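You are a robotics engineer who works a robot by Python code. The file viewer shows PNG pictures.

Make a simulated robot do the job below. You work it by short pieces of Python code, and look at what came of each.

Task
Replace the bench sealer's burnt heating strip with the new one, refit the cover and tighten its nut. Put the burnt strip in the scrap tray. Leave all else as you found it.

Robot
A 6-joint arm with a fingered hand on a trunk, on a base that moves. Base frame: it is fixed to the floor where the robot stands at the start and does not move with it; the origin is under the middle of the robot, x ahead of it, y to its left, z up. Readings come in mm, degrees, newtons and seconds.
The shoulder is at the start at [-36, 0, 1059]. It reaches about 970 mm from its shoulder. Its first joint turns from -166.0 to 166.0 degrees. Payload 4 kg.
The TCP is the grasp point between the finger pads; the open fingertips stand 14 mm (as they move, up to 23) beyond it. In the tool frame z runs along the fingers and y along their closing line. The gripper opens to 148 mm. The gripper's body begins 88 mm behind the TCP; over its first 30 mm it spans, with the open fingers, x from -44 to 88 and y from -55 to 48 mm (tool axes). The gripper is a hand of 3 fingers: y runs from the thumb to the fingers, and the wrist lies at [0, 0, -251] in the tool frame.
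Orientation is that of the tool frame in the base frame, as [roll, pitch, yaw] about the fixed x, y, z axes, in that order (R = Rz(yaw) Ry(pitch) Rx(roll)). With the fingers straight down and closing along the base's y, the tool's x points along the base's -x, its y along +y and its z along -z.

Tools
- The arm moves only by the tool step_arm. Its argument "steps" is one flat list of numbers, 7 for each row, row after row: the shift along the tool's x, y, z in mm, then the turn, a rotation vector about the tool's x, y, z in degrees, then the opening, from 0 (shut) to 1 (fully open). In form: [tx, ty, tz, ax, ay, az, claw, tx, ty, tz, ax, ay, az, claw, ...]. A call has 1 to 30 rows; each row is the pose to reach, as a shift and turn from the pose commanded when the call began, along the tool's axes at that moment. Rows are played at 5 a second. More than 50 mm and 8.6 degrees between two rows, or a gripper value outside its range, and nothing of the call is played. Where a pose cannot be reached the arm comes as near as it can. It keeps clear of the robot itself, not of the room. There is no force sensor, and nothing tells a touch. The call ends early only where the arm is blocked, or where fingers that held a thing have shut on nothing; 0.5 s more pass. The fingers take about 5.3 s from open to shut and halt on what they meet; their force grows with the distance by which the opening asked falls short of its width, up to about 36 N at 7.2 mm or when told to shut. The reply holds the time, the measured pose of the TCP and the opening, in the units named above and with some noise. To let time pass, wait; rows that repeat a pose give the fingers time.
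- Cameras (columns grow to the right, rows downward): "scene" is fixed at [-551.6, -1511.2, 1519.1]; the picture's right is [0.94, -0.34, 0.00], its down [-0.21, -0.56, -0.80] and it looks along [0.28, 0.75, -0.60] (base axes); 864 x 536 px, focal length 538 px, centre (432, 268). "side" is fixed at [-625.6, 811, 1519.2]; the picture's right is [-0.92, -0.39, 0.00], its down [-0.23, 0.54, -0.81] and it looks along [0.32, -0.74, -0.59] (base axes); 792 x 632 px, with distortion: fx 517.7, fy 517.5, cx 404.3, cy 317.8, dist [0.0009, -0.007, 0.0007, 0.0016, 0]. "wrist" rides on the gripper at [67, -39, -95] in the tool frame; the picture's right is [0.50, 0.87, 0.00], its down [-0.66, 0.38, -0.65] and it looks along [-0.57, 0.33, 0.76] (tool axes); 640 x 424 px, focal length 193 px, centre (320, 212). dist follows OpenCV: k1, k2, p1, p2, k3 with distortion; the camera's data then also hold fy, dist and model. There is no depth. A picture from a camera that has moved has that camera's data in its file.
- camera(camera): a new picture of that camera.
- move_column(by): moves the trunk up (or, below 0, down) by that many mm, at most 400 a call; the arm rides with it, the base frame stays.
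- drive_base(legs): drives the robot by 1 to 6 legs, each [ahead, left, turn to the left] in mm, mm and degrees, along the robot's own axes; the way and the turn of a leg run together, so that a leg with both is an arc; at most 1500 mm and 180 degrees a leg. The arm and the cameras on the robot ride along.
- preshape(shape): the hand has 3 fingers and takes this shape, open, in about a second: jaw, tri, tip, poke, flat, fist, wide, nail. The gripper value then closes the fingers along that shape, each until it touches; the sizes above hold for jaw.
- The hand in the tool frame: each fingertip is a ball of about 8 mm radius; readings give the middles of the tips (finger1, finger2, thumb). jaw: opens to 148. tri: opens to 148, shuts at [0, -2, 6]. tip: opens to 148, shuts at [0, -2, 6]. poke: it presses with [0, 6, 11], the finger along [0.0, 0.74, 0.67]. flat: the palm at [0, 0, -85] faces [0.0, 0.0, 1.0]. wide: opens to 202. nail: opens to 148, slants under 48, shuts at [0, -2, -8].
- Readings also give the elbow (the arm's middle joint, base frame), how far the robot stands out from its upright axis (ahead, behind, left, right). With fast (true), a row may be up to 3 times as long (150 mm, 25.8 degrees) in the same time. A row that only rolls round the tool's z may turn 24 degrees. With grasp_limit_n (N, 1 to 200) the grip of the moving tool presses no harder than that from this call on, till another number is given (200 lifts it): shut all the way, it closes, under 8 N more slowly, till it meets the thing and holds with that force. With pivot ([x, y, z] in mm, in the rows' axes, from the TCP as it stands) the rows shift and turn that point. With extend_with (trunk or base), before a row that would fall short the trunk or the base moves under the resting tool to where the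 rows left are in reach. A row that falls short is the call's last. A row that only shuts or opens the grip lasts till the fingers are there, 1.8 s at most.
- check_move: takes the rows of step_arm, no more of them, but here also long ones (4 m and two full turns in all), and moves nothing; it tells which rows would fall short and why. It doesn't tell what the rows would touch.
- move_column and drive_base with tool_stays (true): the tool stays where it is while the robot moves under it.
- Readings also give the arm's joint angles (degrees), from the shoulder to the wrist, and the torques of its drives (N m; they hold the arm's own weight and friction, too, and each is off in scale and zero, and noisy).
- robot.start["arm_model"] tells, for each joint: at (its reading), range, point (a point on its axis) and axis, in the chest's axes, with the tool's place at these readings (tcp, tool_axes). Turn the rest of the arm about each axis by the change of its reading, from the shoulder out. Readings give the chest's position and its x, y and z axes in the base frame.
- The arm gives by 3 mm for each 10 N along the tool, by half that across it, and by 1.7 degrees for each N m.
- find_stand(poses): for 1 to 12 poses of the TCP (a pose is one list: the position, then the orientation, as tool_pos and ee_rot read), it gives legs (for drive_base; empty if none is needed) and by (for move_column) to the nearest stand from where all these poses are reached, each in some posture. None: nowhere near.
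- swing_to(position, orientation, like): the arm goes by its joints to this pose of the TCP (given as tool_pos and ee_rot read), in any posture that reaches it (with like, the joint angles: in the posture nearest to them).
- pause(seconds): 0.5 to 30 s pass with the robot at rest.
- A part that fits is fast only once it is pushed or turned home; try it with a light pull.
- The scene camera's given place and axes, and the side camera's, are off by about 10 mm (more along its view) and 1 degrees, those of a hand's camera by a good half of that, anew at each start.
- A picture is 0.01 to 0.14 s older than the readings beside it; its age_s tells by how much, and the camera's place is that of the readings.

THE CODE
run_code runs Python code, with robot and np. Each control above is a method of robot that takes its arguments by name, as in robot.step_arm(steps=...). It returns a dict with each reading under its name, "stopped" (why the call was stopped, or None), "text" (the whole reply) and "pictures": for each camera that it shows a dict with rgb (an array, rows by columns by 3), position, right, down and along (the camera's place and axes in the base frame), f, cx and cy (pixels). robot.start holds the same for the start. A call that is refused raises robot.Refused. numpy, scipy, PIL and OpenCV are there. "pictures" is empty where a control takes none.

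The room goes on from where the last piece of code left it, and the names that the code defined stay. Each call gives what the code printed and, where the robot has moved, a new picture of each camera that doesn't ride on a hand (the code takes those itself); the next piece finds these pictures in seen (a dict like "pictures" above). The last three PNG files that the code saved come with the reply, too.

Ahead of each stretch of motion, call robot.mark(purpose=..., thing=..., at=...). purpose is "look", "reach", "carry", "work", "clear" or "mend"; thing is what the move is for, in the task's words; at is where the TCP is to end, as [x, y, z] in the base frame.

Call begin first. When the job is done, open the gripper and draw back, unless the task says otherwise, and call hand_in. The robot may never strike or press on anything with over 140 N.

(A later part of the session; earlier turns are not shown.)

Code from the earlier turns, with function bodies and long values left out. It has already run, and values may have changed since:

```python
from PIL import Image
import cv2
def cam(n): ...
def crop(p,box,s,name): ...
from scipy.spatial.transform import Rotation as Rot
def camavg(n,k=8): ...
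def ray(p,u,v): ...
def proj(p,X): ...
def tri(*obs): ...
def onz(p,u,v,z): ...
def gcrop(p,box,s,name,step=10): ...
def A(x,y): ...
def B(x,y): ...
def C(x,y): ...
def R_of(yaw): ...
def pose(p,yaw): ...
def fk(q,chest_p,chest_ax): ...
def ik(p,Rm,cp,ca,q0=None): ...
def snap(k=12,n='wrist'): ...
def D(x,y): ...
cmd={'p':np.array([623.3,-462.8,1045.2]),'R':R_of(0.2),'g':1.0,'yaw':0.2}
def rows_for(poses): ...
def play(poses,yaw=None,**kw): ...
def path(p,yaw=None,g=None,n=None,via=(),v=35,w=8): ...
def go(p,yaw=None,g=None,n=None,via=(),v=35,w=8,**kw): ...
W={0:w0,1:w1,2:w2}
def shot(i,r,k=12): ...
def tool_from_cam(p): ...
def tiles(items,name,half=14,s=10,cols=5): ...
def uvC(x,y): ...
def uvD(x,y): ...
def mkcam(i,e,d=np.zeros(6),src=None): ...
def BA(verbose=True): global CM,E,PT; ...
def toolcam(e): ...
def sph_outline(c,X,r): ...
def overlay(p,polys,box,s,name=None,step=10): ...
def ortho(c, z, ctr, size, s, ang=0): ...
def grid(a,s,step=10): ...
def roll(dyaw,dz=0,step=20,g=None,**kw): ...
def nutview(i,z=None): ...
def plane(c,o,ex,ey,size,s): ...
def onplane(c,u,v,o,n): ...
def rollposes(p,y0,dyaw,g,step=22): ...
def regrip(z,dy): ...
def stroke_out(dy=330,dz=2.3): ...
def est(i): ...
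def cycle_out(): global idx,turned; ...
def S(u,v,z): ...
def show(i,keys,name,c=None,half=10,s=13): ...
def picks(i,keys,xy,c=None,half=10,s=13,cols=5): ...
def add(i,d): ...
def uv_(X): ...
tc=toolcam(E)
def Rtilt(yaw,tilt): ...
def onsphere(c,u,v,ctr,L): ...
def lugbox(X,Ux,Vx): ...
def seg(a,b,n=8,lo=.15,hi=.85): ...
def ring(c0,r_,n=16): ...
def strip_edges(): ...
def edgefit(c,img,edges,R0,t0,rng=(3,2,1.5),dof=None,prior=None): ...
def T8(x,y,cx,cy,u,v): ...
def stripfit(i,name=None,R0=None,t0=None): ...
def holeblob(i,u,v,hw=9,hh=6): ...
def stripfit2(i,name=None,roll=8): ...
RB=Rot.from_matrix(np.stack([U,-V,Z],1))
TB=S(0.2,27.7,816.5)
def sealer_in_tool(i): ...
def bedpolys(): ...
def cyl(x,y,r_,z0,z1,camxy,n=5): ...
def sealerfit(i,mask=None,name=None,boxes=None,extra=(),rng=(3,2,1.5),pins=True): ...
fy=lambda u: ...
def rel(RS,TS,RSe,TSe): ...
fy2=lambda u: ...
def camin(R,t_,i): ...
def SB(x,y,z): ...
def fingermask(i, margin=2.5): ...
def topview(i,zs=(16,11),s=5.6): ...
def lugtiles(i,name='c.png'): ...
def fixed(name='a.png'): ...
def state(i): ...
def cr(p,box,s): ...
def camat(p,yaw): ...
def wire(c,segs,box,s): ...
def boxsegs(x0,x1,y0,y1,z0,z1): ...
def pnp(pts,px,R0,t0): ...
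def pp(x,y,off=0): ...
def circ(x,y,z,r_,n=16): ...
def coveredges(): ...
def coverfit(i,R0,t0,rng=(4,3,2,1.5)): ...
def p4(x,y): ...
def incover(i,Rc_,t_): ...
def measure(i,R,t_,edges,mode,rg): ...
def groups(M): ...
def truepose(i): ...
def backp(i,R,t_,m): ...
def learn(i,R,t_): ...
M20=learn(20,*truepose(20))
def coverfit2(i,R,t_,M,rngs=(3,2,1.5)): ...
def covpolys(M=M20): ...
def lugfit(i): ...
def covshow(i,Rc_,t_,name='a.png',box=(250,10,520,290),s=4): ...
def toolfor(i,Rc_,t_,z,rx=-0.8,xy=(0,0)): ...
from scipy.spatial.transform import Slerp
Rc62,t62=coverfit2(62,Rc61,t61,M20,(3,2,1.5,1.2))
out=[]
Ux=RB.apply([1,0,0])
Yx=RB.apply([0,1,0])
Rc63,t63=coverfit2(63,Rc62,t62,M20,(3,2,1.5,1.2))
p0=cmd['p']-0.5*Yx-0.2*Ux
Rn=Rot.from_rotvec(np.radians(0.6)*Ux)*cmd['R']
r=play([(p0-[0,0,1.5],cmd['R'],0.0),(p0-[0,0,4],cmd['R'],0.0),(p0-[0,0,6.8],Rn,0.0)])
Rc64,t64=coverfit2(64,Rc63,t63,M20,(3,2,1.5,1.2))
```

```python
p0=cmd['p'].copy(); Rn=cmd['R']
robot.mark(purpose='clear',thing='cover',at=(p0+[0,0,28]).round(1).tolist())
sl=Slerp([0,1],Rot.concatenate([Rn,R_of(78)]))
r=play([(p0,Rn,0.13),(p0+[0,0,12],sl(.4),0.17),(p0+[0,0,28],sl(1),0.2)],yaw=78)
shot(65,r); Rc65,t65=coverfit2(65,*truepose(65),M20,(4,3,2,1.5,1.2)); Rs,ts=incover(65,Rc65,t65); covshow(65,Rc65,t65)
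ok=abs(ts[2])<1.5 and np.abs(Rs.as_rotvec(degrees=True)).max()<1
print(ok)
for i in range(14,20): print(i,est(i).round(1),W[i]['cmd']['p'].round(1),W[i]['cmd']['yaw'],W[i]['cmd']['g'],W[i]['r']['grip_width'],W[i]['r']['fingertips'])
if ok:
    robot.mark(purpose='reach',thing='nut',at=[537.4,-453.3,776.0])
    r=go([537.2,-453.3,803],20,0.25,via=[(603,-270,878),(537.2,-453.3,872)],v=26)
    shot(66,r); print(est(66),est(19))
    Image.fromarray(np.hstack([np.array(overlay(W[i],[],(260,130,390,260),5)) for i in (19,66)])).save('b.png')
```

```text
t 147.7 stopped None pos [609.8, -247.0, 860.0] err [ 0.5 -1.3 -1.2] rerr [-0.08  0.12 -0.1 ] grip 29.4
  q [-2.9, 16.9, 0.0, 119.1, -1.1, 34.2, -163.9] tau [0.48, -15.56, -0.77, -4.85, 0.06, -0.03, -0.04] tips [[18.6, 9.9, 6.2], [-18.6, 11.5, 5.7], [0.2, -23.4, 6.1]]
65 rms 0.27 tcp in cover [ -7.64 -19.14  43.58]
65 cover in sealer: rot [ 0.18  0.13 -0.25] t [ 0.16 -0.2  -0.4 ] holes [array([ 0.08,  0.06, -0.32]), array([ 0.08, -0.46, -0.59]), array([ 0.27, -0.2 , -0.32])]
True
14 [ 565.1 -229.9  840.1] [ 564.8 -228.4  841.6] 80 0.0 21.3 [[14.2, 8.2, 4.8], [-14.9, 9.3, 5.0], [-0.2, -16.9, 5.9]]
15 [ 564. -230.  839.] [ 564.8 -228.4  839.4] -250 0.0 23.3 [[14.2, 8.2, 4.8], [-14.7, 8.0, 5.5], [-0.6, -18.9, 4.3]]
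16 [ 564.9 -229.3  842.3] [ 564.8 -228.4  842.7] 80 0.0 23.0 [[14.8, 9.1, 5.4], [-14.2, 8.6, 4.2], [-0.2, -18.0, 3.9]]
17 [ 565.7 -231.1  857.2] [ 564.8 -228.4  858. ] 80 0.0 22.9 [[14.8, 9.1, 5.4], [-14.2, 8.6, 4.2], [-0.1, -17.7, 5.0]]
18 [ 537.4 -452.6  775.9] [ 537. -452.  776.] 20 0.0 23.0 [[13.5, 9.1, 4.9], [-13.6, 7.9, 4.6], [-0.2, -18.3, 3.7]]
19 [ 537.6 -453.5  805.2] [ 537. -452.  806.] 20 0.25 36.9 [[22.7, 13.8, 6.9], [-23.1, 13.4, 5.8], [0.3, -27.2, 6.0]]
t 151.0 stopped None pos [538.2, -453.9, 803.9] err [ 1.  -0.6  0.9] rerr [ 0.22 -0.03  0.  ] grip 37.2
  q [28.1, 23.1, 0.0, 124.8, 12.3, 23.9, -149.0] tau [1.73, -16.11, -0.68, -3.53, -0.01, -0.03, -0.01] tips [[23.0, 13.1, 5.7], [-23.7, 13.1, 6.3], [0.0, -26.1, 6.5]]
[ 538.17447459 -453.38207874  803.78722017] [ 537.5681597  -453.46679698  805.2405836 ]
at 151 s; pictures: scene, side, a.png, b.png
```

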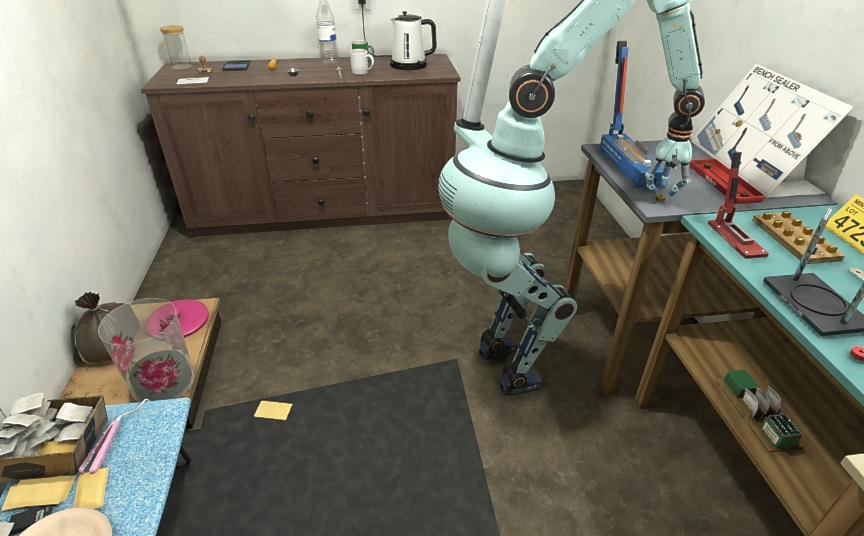

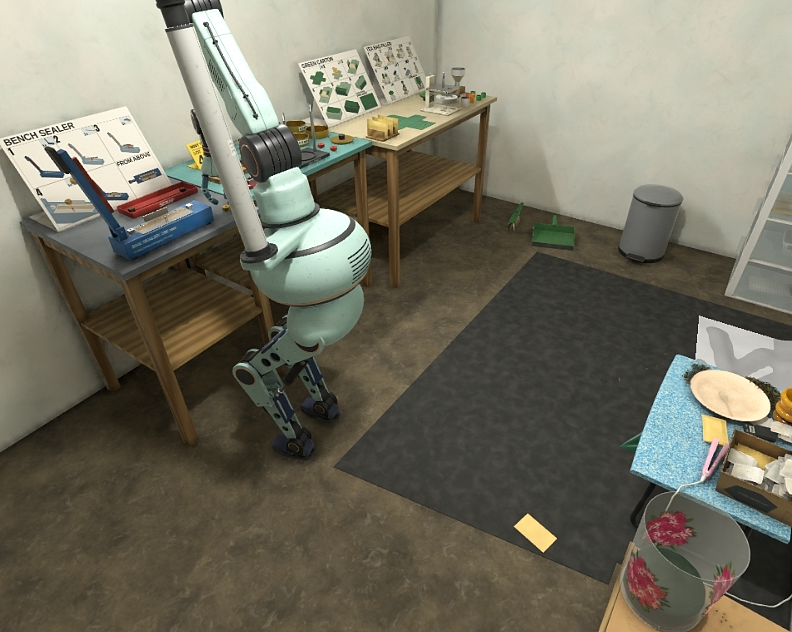

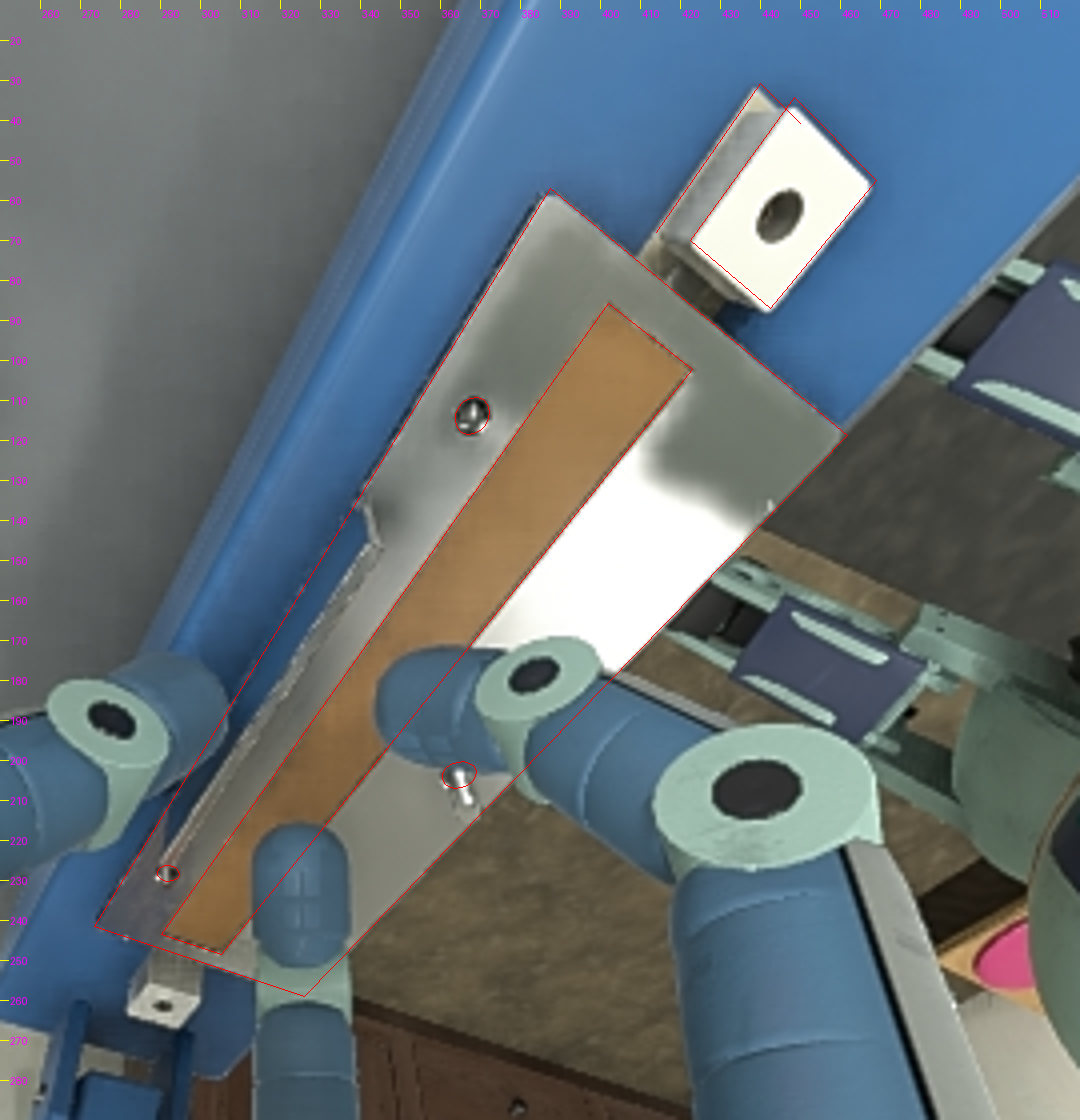

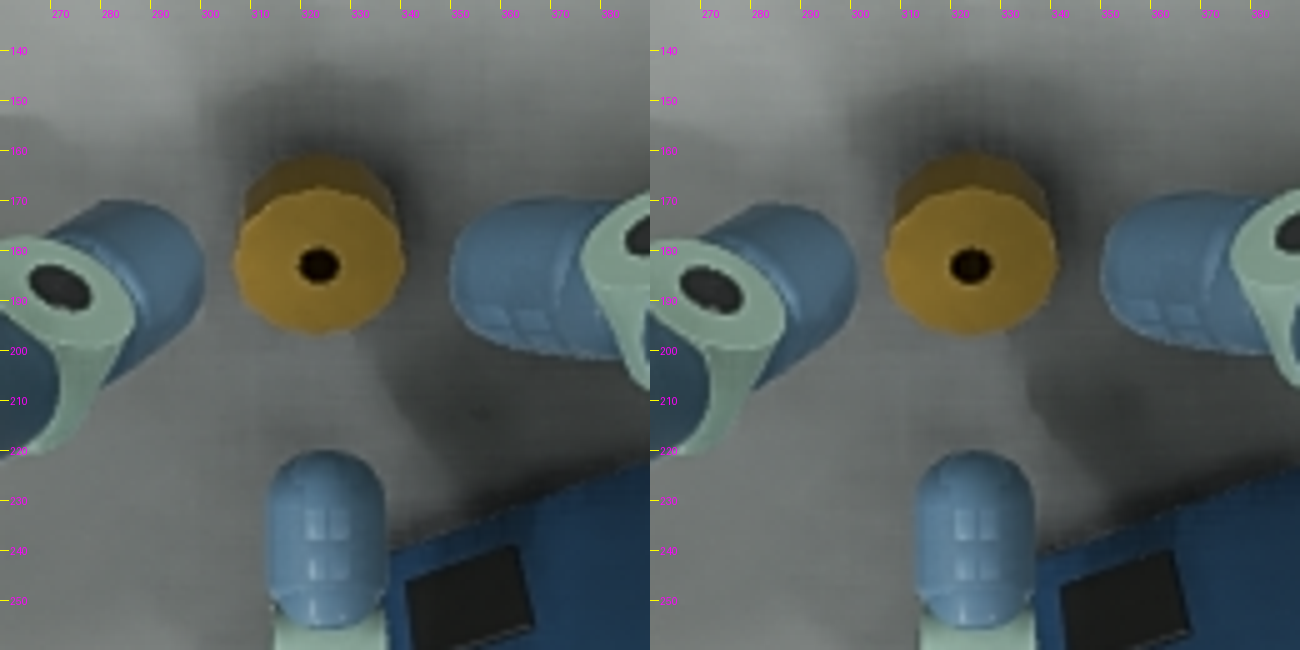

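```python
p=np.array([536.7,-453.1,776.2]); R=cmd['R']
r=play([(np.array([536.9,-453.2,788.]),R,0.25),(p,R,0.25),(p,R,0.0)])
shot(67,r); print(est(67),est(18))
Image.fromarray(np.vstack([np.hstack([np.array(overlay(W[i],[],(280,160,370,250),5)) for i in (17,18,67)]),np.hstack([cv2.resize(grid(nutview(i),14,5),(450,450)) for i in (17,18,67)])])).save('b.png')
```

```text
t 153.3 stopped None pos [536.7, -452.9, 776.5] err [0.  0.2 0.3] rerr [ 0.22 -0.03  0.  ] grip 23.0
  q [28.0, 27.1, 0.0, 124.7, 14.5, 20.0, -151.2] tau [2.0, -17.02, -0.75, -3.04, 0.09, -0.09, -0.03] tips [[14.5, 9.5, 4.9], [-16.0, 9.9, 5.2], [-0.3, -15.9, 4.9]]
[ 537.12745142 -453.20316826  776.06246014] [ 537.3875833  -452.56477892  775.88684275]
at 153 s; pictures: scene, side, b.png
```

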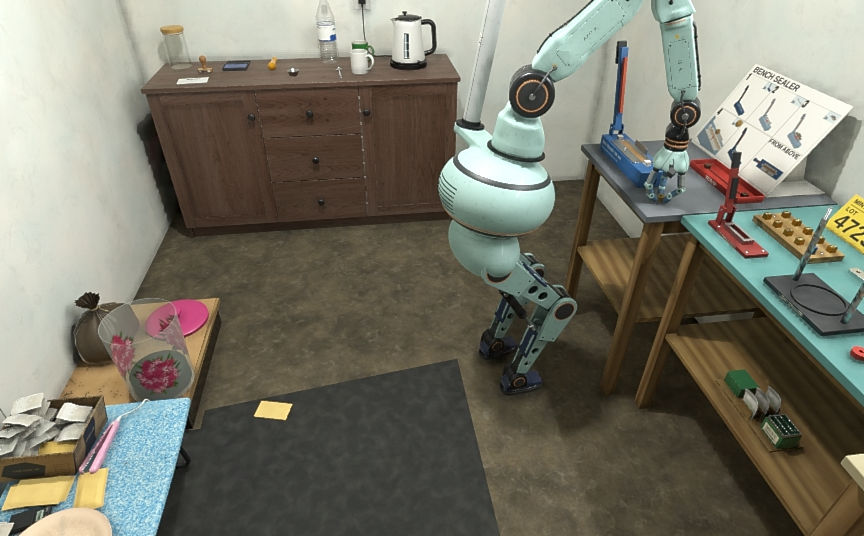

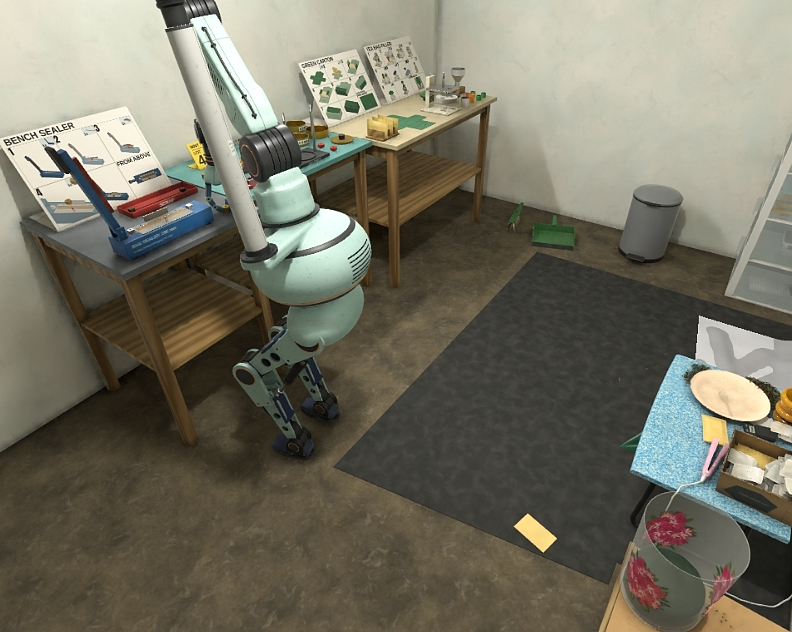

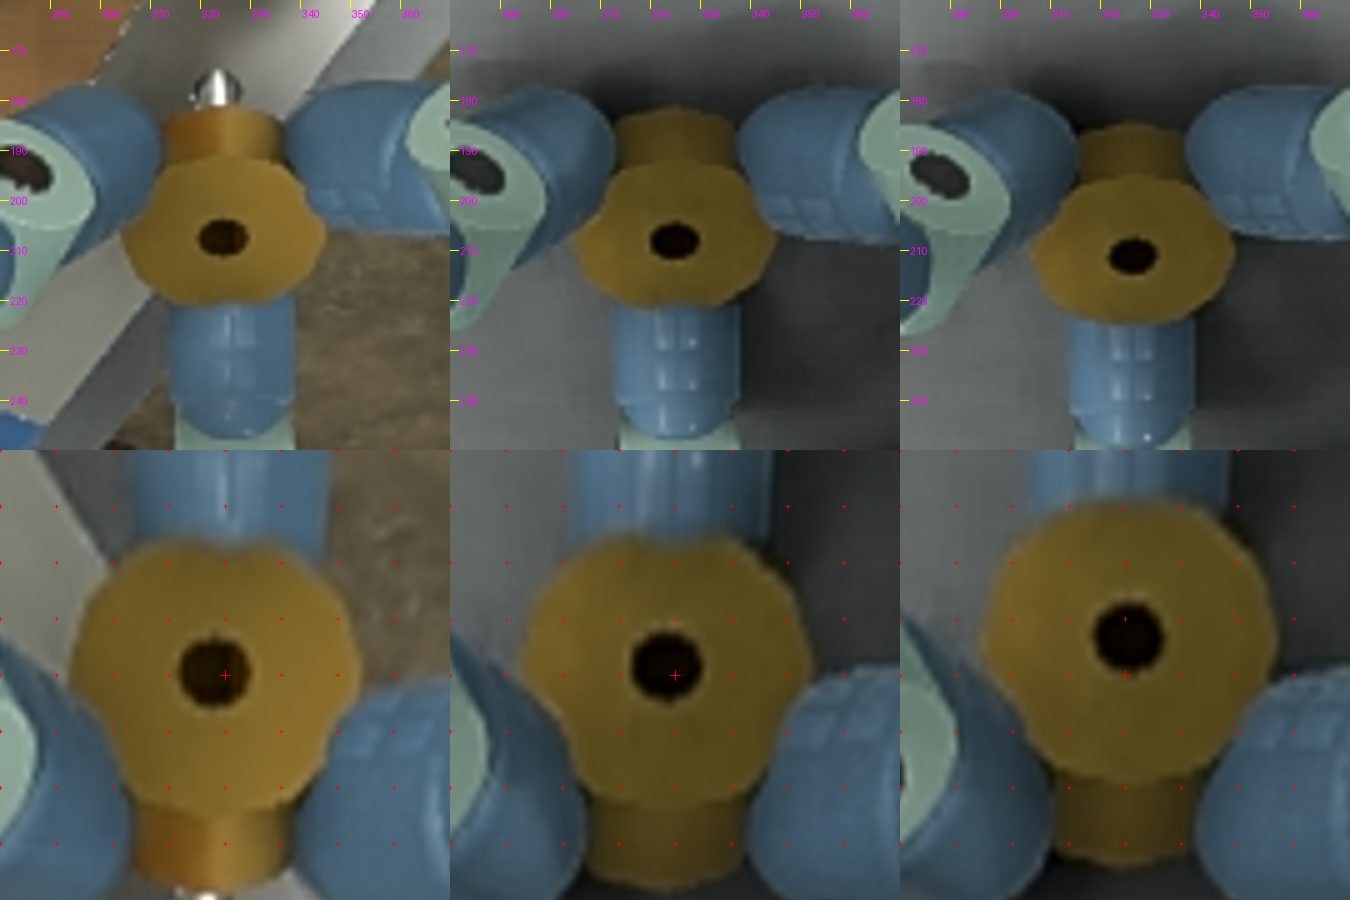

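```python
off=R_of(80).apply([-1.0,1.3,0]); STUD=np.array([565.3,-228.8,833.])
tgt=np.array([STUD[0]-off[0]-0.3,STUD[1]-off[1]+0.8,853.])
ps=path(tgt,80,via=[(536.7,-453.1,872),(tgt[0],tgt[1],874)],v=26)
t=robot.check_move(steps=rows_for(ps))['text']; print(t,off,tgt)
for p,R,g in ps: print(np.round(uv_(p),0),end=' ')
if t.startswith('every'):
    robot.mark(purpose='carry',thing='nut',at=[round(tgt[0],1),round(tgt[1],1),839.0])
    r=play(ps,yaw=80); shot(68,r); print(est(68),est(17))
    Image.fromarray(np.hstack([np.array(overlay(W[i],[],(290,160,360,240),10)) for i in (17,68)])).save('a.png'); fixed('b.png')
```

```text
every row is in reach
fingertips at the last pose, as now bent (base frame): [[555.0, -242.0, 847.0], [560.0, -213.0, 847.0], [582.0, -233.0, 847.0]] [-1.10660190e+00  1.21055038e+00  1.59204084e-16] [ 566.1066019  -229.21055038  853.        ]
[-225.   18.  802.] [-225.   18.  828.] [-214.   17.  850.] [-191.   15.  863.] [-166.   13.  869.] [-141.   11.  872.] [-115.   10.  873.] [-90.   8. 873.] [-64.   6. 873.] [-38.   4. 872.] [-13.   2. 869.] [  0.   1. 853.] t 156.4 stopped None pos [567.0, -229.3, 851.7] err [ 0.9 -0.1 -1.3] rerr [0.12 0.08 0.  ] grip 22.7
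  q [-5.5, 13.7, 0.0, 127.3, -1.7, 29.0, -163.0] tau [0.64, -15.16, -1.05, -3.86, 0.08, -0.15, 0.01] tips [[14.5, 9.5, 4.9], [-16.0, 8.9, 5.2], [-0.3, -15.9, 4.9]]
[ 567.05767797 -229.9952044   852.22540857] [ 565.65152762 -231.13631878  857.20450474]
at 156 s; pictures: scene, side, a.png, b.png
```

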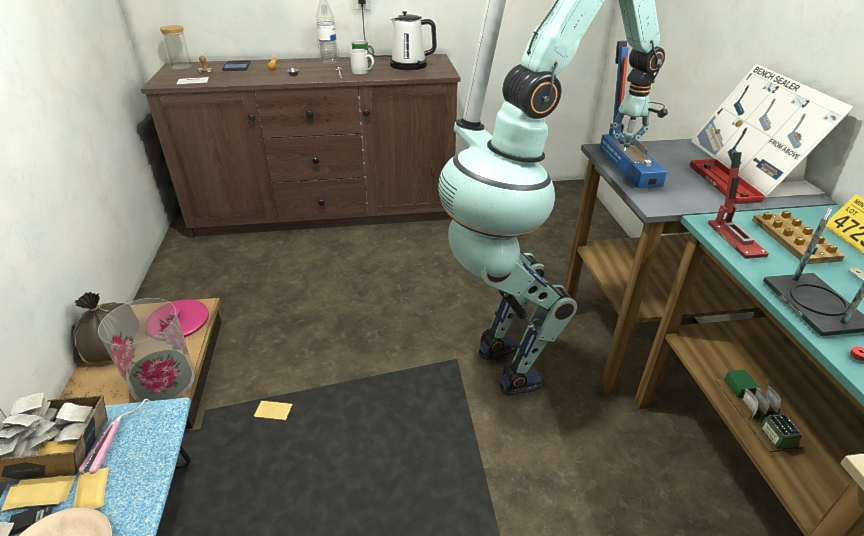

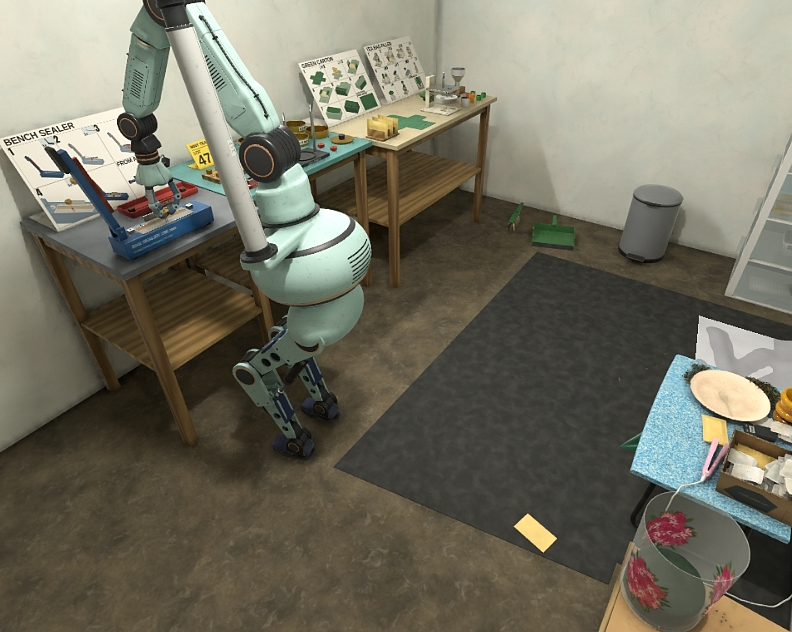

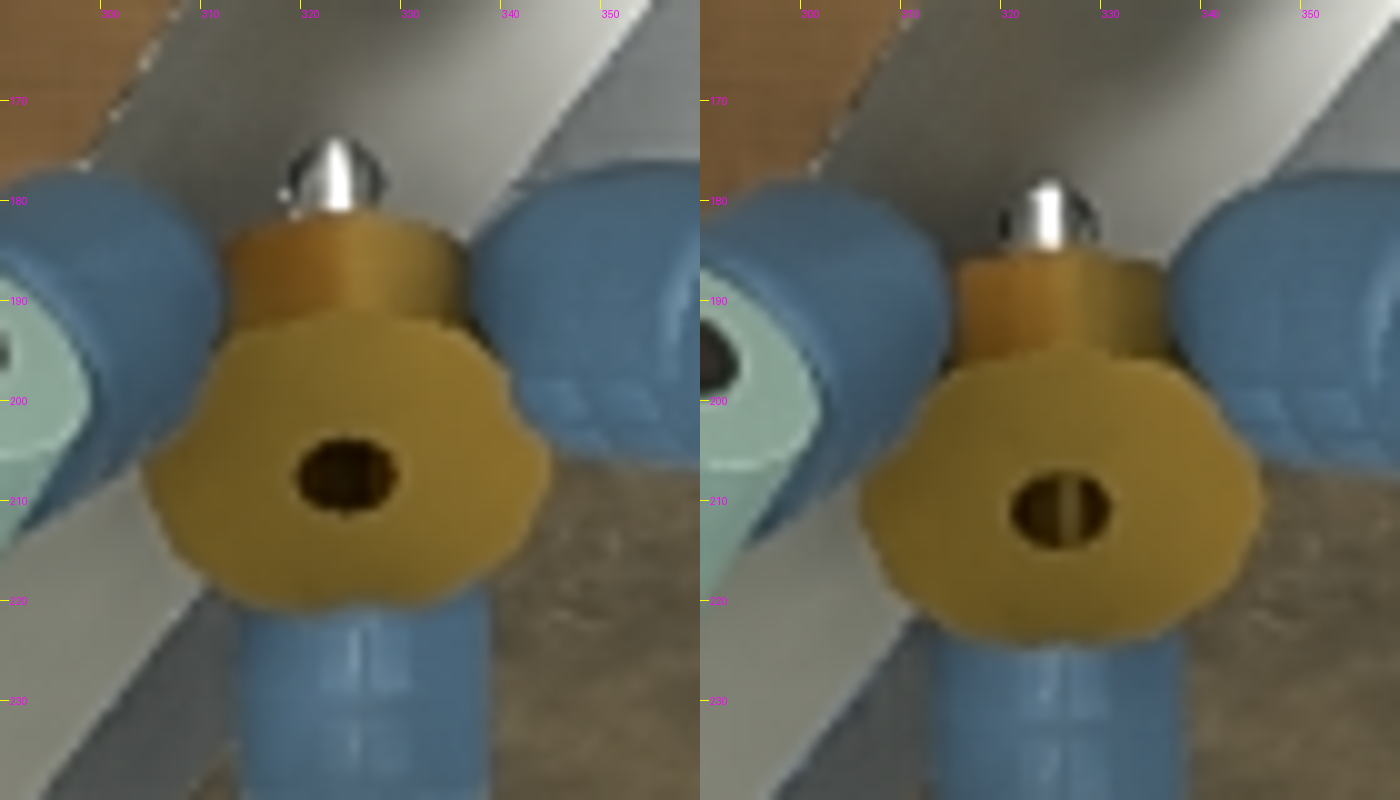

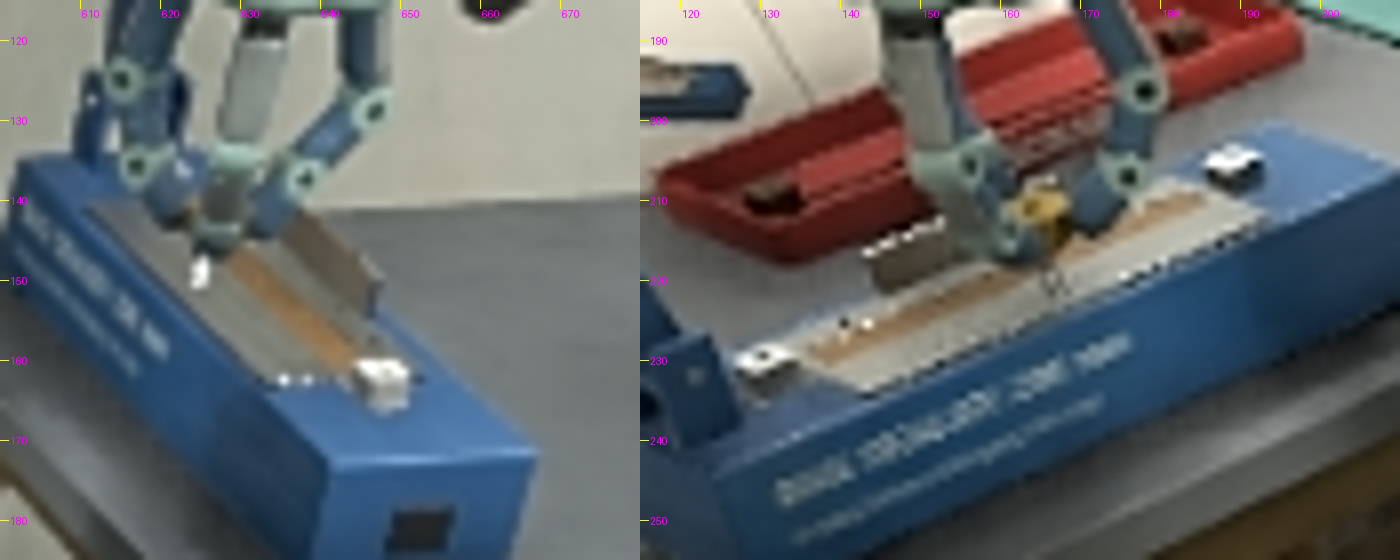

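```python
def holepx(i,c=(325,208),h=9):
    g=W[i]['img'][...,0]; u0,v0=c
    for _ in range(3):
        a,b=int(round(u0)),int(round(v0)); sub=g[b-h+2:b+h-2,a-h:a+h]; bg=np.percentile(sub,80)
        w=np.clip((bg*.85-sub)/(bg*.3),0,1); yy,xx=np.mgrid[b-h+2:b+h-2,a-h:a+h]
        u0,v0=(w*(xx+.5)).sum()/w.sum(),(w*(yy+.5)).sum()/w.sum()
    return u0,v0
for i in (12,14,16,17,68):
    if abs(W[i]['cmd']['yaw']-80)>1: continue
    Rr,tr=coverfit2(i,*truepose(i),M20,(4,3,2,1.5,1.2)); incover(i,Rr,tr)
    u,v=holepx(i); o,d=ray(tc,u,v); o_=Rr.inv().apply(o-tr); d_=Rr.inv().apply(d)
    s=np.dot(np.array([0,27.4])-o_[:2],d_[:2])/np.dot(d_[:2],d_[:2])
    print('   hole',round(u,2),round(v,2),'stud top in tool',(Rr.apply([0,27.4,16])+tr).round(2),'nut if on axis: cover',(o_+s*d_).round(2),'tool',(o+s*d).round(2),'| at z=0,-1,-2',[ (o+d*(z-o[2])/d[2]).round(2)[:2] for z in (0,-1,-2)])
```

```text
12 rms 0.19 tcp in cover [-0.68 26.52 22.48]
12 cover in sealer: rot [-0.92 -0.24  0.02] t [0.11 0.84 0.34] holes [array([0.12, 0.82, 0.36]), array([0.12, 0.86, 0.87]), array([ 0.11,  0.84, -0.1 ])]
   hole 325.66 207.81 stud top in tool [-0.71  0.74  6.5 ] nut if on axis: cover [ 0.37 26.9  21.55] tool [-1.06  0.33  0.94] | at z=0,-1,-2 [array([-0.41, -0.1 ]), array([ 0.28, -0.55]), array([ 0.98, -1.  ])]
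14 rms 0.24 tcp in cover [-0.73 26.72 23.81]
14 cover in sealer: rot [-0.48 -0.03  0.14] t [0.1 0.4 0. ] holes [array([0.14, 0.26, 0.12]), array([0.14, 0.55, 0.17]), array([ 0.04,  0.4 , -0.22])]
   hole 325.41 207.48 stud top in tool [-0.74  0.55  7.82] nut if on axis: cover [ 0.34 26.93 22.63] tool [-1.07  0.15  1.18] | at z=0,-1,-2 [array([-0.26, -0.38]), array([ 0.43, -0.83]), array([ 1.13, -1.28])]
16 rms 0.25 tcp in cover [-0.58 27.3  26.41]
16 cover in sealer: rot [-0.59 -0.02  0.05] t [ 0.51  0.06 -0.33] holes [array([ 0.53,  0.01, -0.18]), array([ 0.53,  0.12, -0.13]), array([ 0.49,  0.06, -0.61])]
   hole 324.77 207.82 stud top in tool [-5.700e-01 -1.000e-02  1.042e+01] nut if on axis: cover [ 0.36 26.88 26.08] tool [-0.92 -0.44  0.33] | at z=0,-1,-2 [array([-0.7 , -0.59]), array([-0.  , -1.03]), array([ 0.7 , -1.48])]
17 rms 0.24 tcp in cover [-1.35 26.43 40.84]
17 cover in sealer: rot [-0.51 -0.34  0.03] t [-0.15 -0.29  0.11] holes [array([-0.14, -0.32, -0.1 ]), array([-0.14, -0.25,  0.61]), array([-0.16, -0.29, -0.14])]
   hole 324.59 207.64 stud top in tool [-1.46  0.72 24.85] nut if on axis: cover [ 0.58 26.57 38.95] tool [-1.93  0.07  1.89] | at z=0,-1,-2 [array([-0.62, -0.77]), array([ 0.07, -1.21]), array([ 0.77, -1.66])]
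68 rms 0.23 tcp in cover [-1.58 25.41 35.42]
68 cover in sealer: rot [-0.58 -0.23 -0.28] t [ 1.25 -0.42  0.57] holes [array([ 1.17, -0.13,  0.5 ]), array([ 1.16, -0.71,  0.99]), array([ 1.38, -0.42,  0.3 ])]
   hole 325.91 211.16 stud top in tool [-1.69  1.71 19.43] nut if on axis: cover [ 0.58 26.6  36.19] tool [-2.2   1.12 -0.77] | at z=0,-1,-2 [array([-2.75,  1.48]), array([-2.03,  1.01]), array([-1.32,  0.54])]
at 156 s; pictures: none, as the robot has not moved
```

```python
p0=cmd['p']+[-0.2,0,0]; R=cmd['R']
r=play([(np.r_[p0[:2],z],R,0.0) for z in (849.5,846,842,838.6)])
def nutstate(i):
    Rr,tr=coverfit2(i,*truepose(i),M20,(4,3,2,1.5,1.2))
    u,v=holepx(i); o,d=ray(tc,u,v); o_=Rr.inv().apply(o-tr); d_=Rr.inv().apply(d)
    s=np.dot(np.array([0,27.4])-o_[:2],d_[:2])/np.dot(d_[:2],d_[:2])
    print('   est',est(i).round(1),'hole',round(u,2),round(v,2),'stud top in tool',(Rr.apply([0,27.4,16])+tr).round(2),'nut if on axis: cover',(o_+s*d_).round(2),'tool',(o+s*d).round(2))
shot(69,r); nutstate(69)
Image.fromarray(np.hstack([np.array(overlay(W[i],[],(290,160,360,240),7)) for i in (14,68,69)])).save('a.png')
for i in range(3,17):
    print(i,est(i).round(1),W[i]['cmd']['p'].round(1),W[i]['cmd']['yaw'],W[i]['cmd']['g'],W[i]['r']['joint torques'])
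```

```text
t 157.5 stopped None pos [566.0, -230.7, 837.4] err [ 0.1 -1.5 -1.2] rerr [ 0.21  0.06 -0.1 ] grip 22.4
  q [-5.5, 15.7, 0.0, 127.6, -1.7, 26.8, -162.9] tau [0.87, -15.31, -0.87, -4.01, -0.15, -0.32, 0.0] tips [[15.9, 7.9, 5.7], [-14.8, 9.8, 5.2], [-0.3, -15.9, 4.9]]
69 rms 0.21 tcp in cover [-1.08 26.09 21.28]
   est [ 566.  -229.7  837.7] hole 326.17 211.21 stud top in tool [-1.12  1.2   5.29] nut if on axis: cover [ 0.34 26.93 23.05] tool [-1.44  0.82 -1.77]
3 [ 580.2 -271.1  898.8] [ 580. -270.  900.] -170 0.45 [0.95, -13.95, -0.7, -4.54, 0.19, -0.08, -0.05]
4 [ 564.5 -229.2  860.2] [ 564.6 -228.6  860. ] -246 0.29 [0.61, -14.25, -0.71, -4.22, 0.14, -0.07, -0.06]
5 [ 564.4 -229.   835. ] [ 564.8 -228.4  836. ] -246 0.0 [0.37, -15.24, -0.79, -3.73, 0.13, -0.1, 0.0]
6 [ 565.4 -228.8  835.1] [ 564.8 -228.4  836. ] -86 0.0 [0.75, -14.79, -0.83, -4.0, 0.16, -0.06, -0.04]
7 [ 565.6 -229.   836. ] [ 564.8 -228.4  836. ] 80 0.0 [2.17, -14.12, -0.8, -3.33, -0.35, 0.21, -0.08]
8 [ 565.3 -229.5  836.4] [ 564.8 -228.4  839. ] 80 0.0 [1.85, -16.99, -0.95, -4.16, -0.39, 0.13, -0.02]
9 [ 565.2 -229.8  836.9] [ 564.8 -228.4  838. ] -250 0.0 [-0.19, -16.1, -0.82, -3.24, 0.17, 0.21, 0.02]
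10 [ 564.6 -230.3  837.6] [ 564.8 -228.4  839.8] 80 0.0 [0.48, -16.27, -0.78, -4.2, 0.28, 0.35, -0.08]
11 [ 565.2 -229.9  837.8] [ 564.8 -228.4  838.5] -250 0.0 [0.69, -16.03, -0.71, -4.12, 0.15, -0.04, -0.04]
12 [ 564.7 -229.8  838.9] [ 564.8 -228.4  841. ] 80 0.0 [1.49, -17.32, -0.88, -4.84, -0.11, 0.25, -0.05]
13 [ 564.3 -229.6  838.9] [ 564.8 -228.4  839. ] -250 0.0 [0.73, -15.59, -0.67, -4.2, -0.04, -0.17, -0.03]
14 [ 565.1 -229.9  840.1] [ 564.8 -228.4  841.6] 80 0.0 [0.27, -17.01, -0.8, -5.13, -0.08, 0.0, -0.01]
15 [ 564. -230.  839.] [ 564.8 -228.4  839.4] -250 0.0 [0.28, -15.12, -0.7, -4.66, 0.12, -0.18, -0.07]
16 [ 564.9 -229.3  842.3] [ 564.8 -228.4  842.7] 80 0.0 [0.78, -14.1, -0.81, -4.04, 0.17, -0.06, -0.05]
at 157 s; pictures: scene, side, a.png
```

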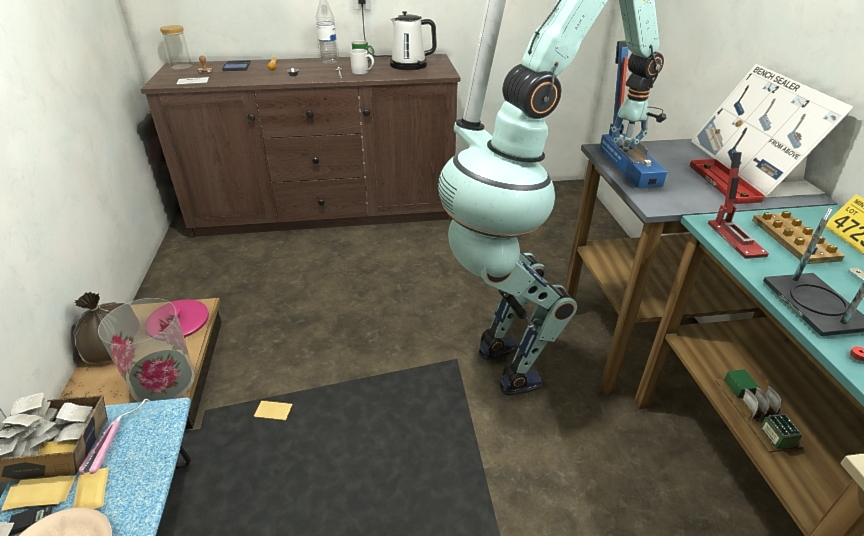

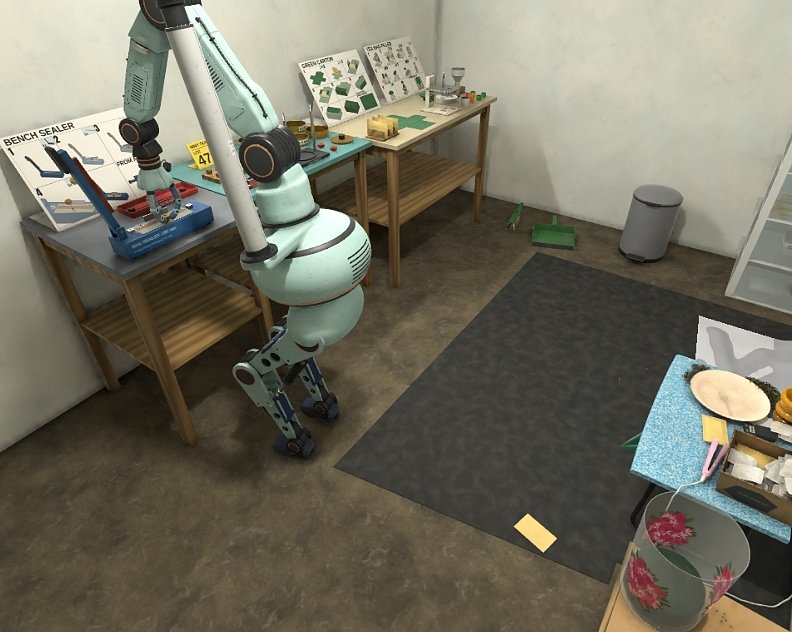

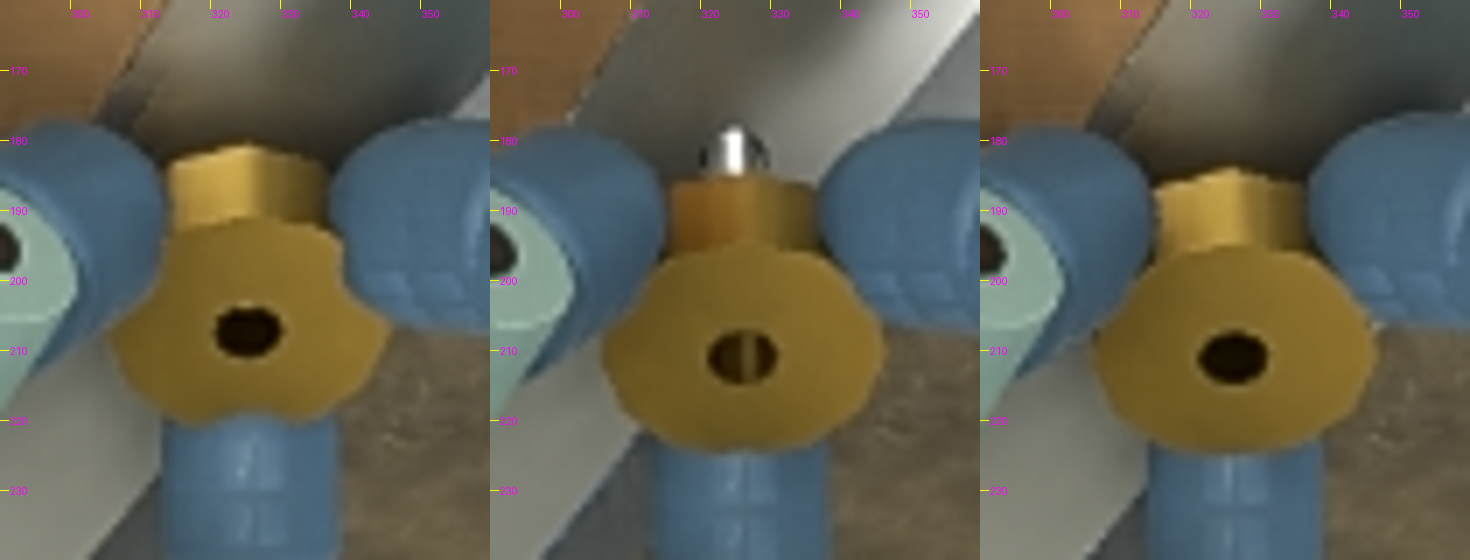

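```python
NUTXY=[564.9,-228.2]
robot.mark(purpose='work',thing='nut',at=[565.1,-229.0,835.0])
n=15; ps=[]
for k in range(1,n+1):
    t=k/n; y=80-330*t; o=R_of(y).apply(np.array([-1.0,1.1,0])*(1-.5*t))
    z=838.6-1.6*min(1,k/2)-1.0*t
    ps.append((np.array([NUTXY[0]-o[0],NUTXY[1]-o[1],z]),R_of(y),0.0))
try:
    r=play(ps,yaw=-250)
    shot(70,r); nutstate(70); nutstate(5); nutstate(13); nutstate(15)
    Image.fromarray(np.hstack([np.array(overlay(W[i],[],(290,160,360,240),7)) for i in (5,69,70)])).save('a.png')
except robot.Refused as e: print('refused',e)
```

```text
t 161.0 stopped None pos [566.5, -228.6, 836.9] err [ 0.9 -0.1  0.9] rerr [0.03 0.22 0.1 ] grip 23.2
  q [-5.7, 15.9, 0.0, 127.5, -2.0, 26.7, 167.4] tau [0.47, -14.79, -0.77, -3.42, 0.2, 0.03, 0.0] tips [[13.8, 8.5, 5.7], [-14.8, 9.8, 5.2], [-0.2, -15.7, 3.8]]
70 rms 0.2 tcp in cover [-0.2  25.58 20.06]
   est [ 566.8 -229.   836.7] hole 325.75 212.0 stud top in tool [-1.14  1.43  4.06] nut if on axis: cover [ 0.89 26.99 22.47] tool [-1.67  0.62 -2.41]
5 rms 0.31 tcp in cover [-0.31 27.34 18.63]
   est [ 564.4 -229.   835. ] hole 323.53 209.4 stud top in tool [-0.28 -0.15  2.63] nut if on axis: cover [ 1.33 26.87 20.26] tool [-1.06 -1.34 -1.63]
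13 rms 0.25 tcp in cover [-0.61 27.12 22.35]
   est [ 564.3 -229.6  838.9] hole 323.96 207.61 stud top in tool [-0.69 -0.07  6.35] nut if on axis: cover [ 0.86 26.98 21.8 ] tool [-1.18 -0.89  0.55]
15 rms 0.25 tcp in cover [-0.92 27.84 22.44]
   est [ 564. -230.  839.] hole 322.79 207.9 stud top in tool [-0.55 -0.88  6.43] nut if on axis: cover [ 1.   26.91 22.74] tool [-1.14 -1.8  -0.31]
at 161 s; pictures: scene, side, a.png
```

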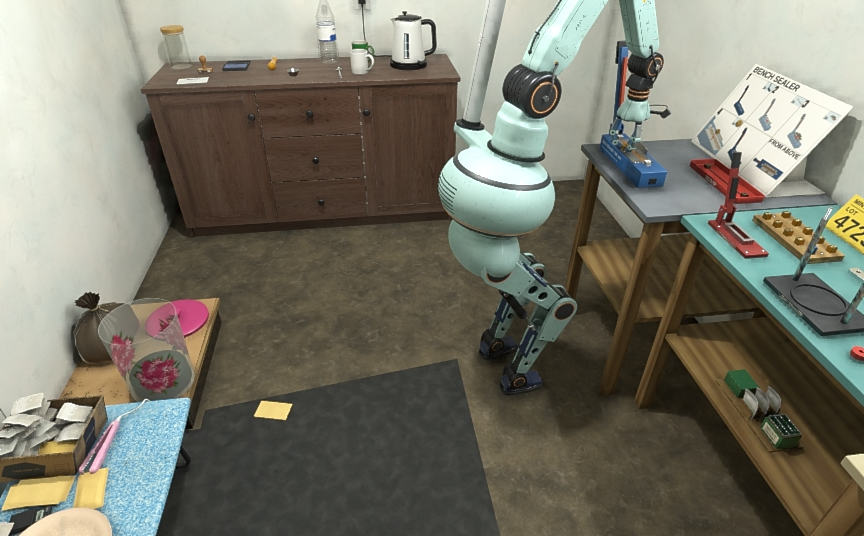

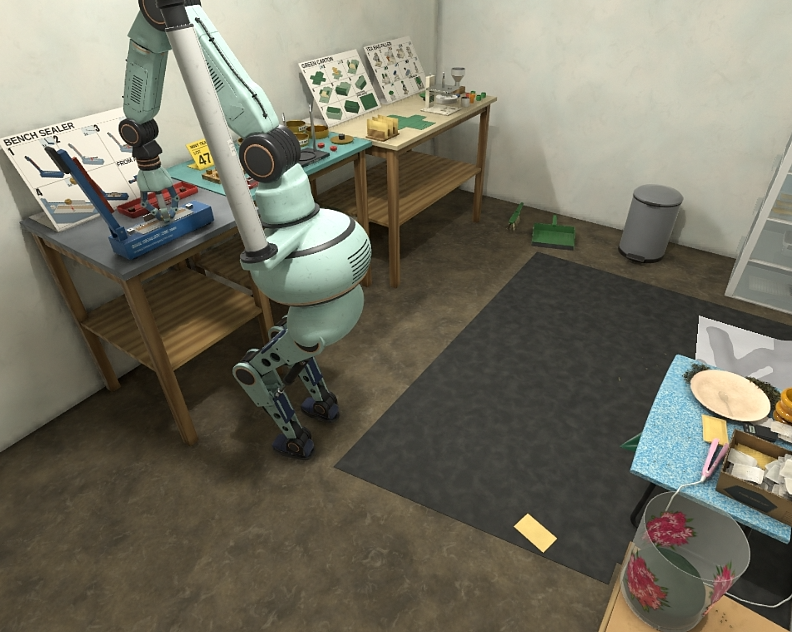

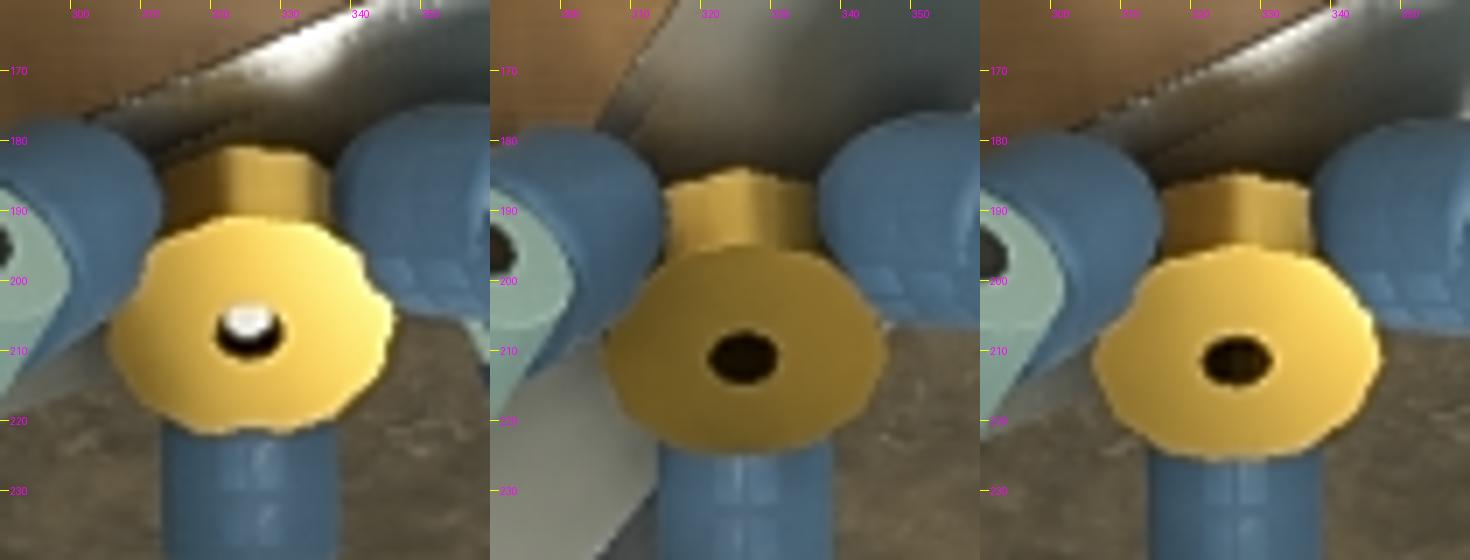

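```python
NUTXY=[564.7,-228.2]
def stroke(z0,dz=-1.0,dy=-330,n=15):
    y0=cmd['yaw']
    return play([(np.array([*NUTXY,z0+dz*k/n]),R_of(y0+dy*k/n),0.0) for k in range(1,n+1)],yaw=y0+dy)
r=regrip(838.7,330); shot(71,r); nutstate(71)
r=stroke(838.5); shot(72,r); nutstate(72)
Image.fromarray(np.hstack([np.array(overlay(W[i],[],(290,160,360,240),7)) for i in (70,71,72)])).save('a.png')
```

```text
t 167.2 stopped None pos [565.2, -228.9, 837.3] err [ 0.5 -0.7 -1.4] rerr [ 0.18 -0.13 -0.  ] grip 20.7
  q [-5.7, 15.6, 0.0, 127.9, -1.9, 26.4, -162.6] tau [-0.4, -15.83, -0.82, -3.17, 0.16, 0.26, 0.0] tips [[14.7, 7.6, 4.4], [-14.4, 9.7, 6.2], [0.6, -16.9, 5.6]]
71 rms 0.19 tcp in cover [-0.61 26.48 20.94]
   est [ 565.8 -228.8  837.4] hole 326.0 209.88 stud top in tool [-0.65  0.82  4.95] nut if on axis: cover [ 0.34 26.93 22.12] tool [-0.97  0.43 -1.17]
t 170.7 stopped None pos [566.5, -229.1, 836.8] err [ 1.8 -0.9 -0.7] rerr [ 0.26 -0.12 -0.3 ] grip 20.7
  q [-5.6, 15.7, 0.0, 127.9, -1.7, 26.2, 167.4] tau [0.89, -15.4, -0.82, -2.66, -0.19, 0.57, 0.06] tips [[14.7, 7.6, 4.4], [-15.0, 8.6, 4.5], [-0.7, -16.0, 4.5]]
72 rms 0.19 tcp in cover [-0.19 26.37 19.87]
   est [ 566.  -228.8  836.5] hole 325.3 210.12 stud top in tool [-0.71  0.79  3.87] nut if on axis: cover [ 0.79 27.02 21.28] tool [-1.18  0.04 -1.41]
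at 171 s; pictures: scene, side, a.png
```

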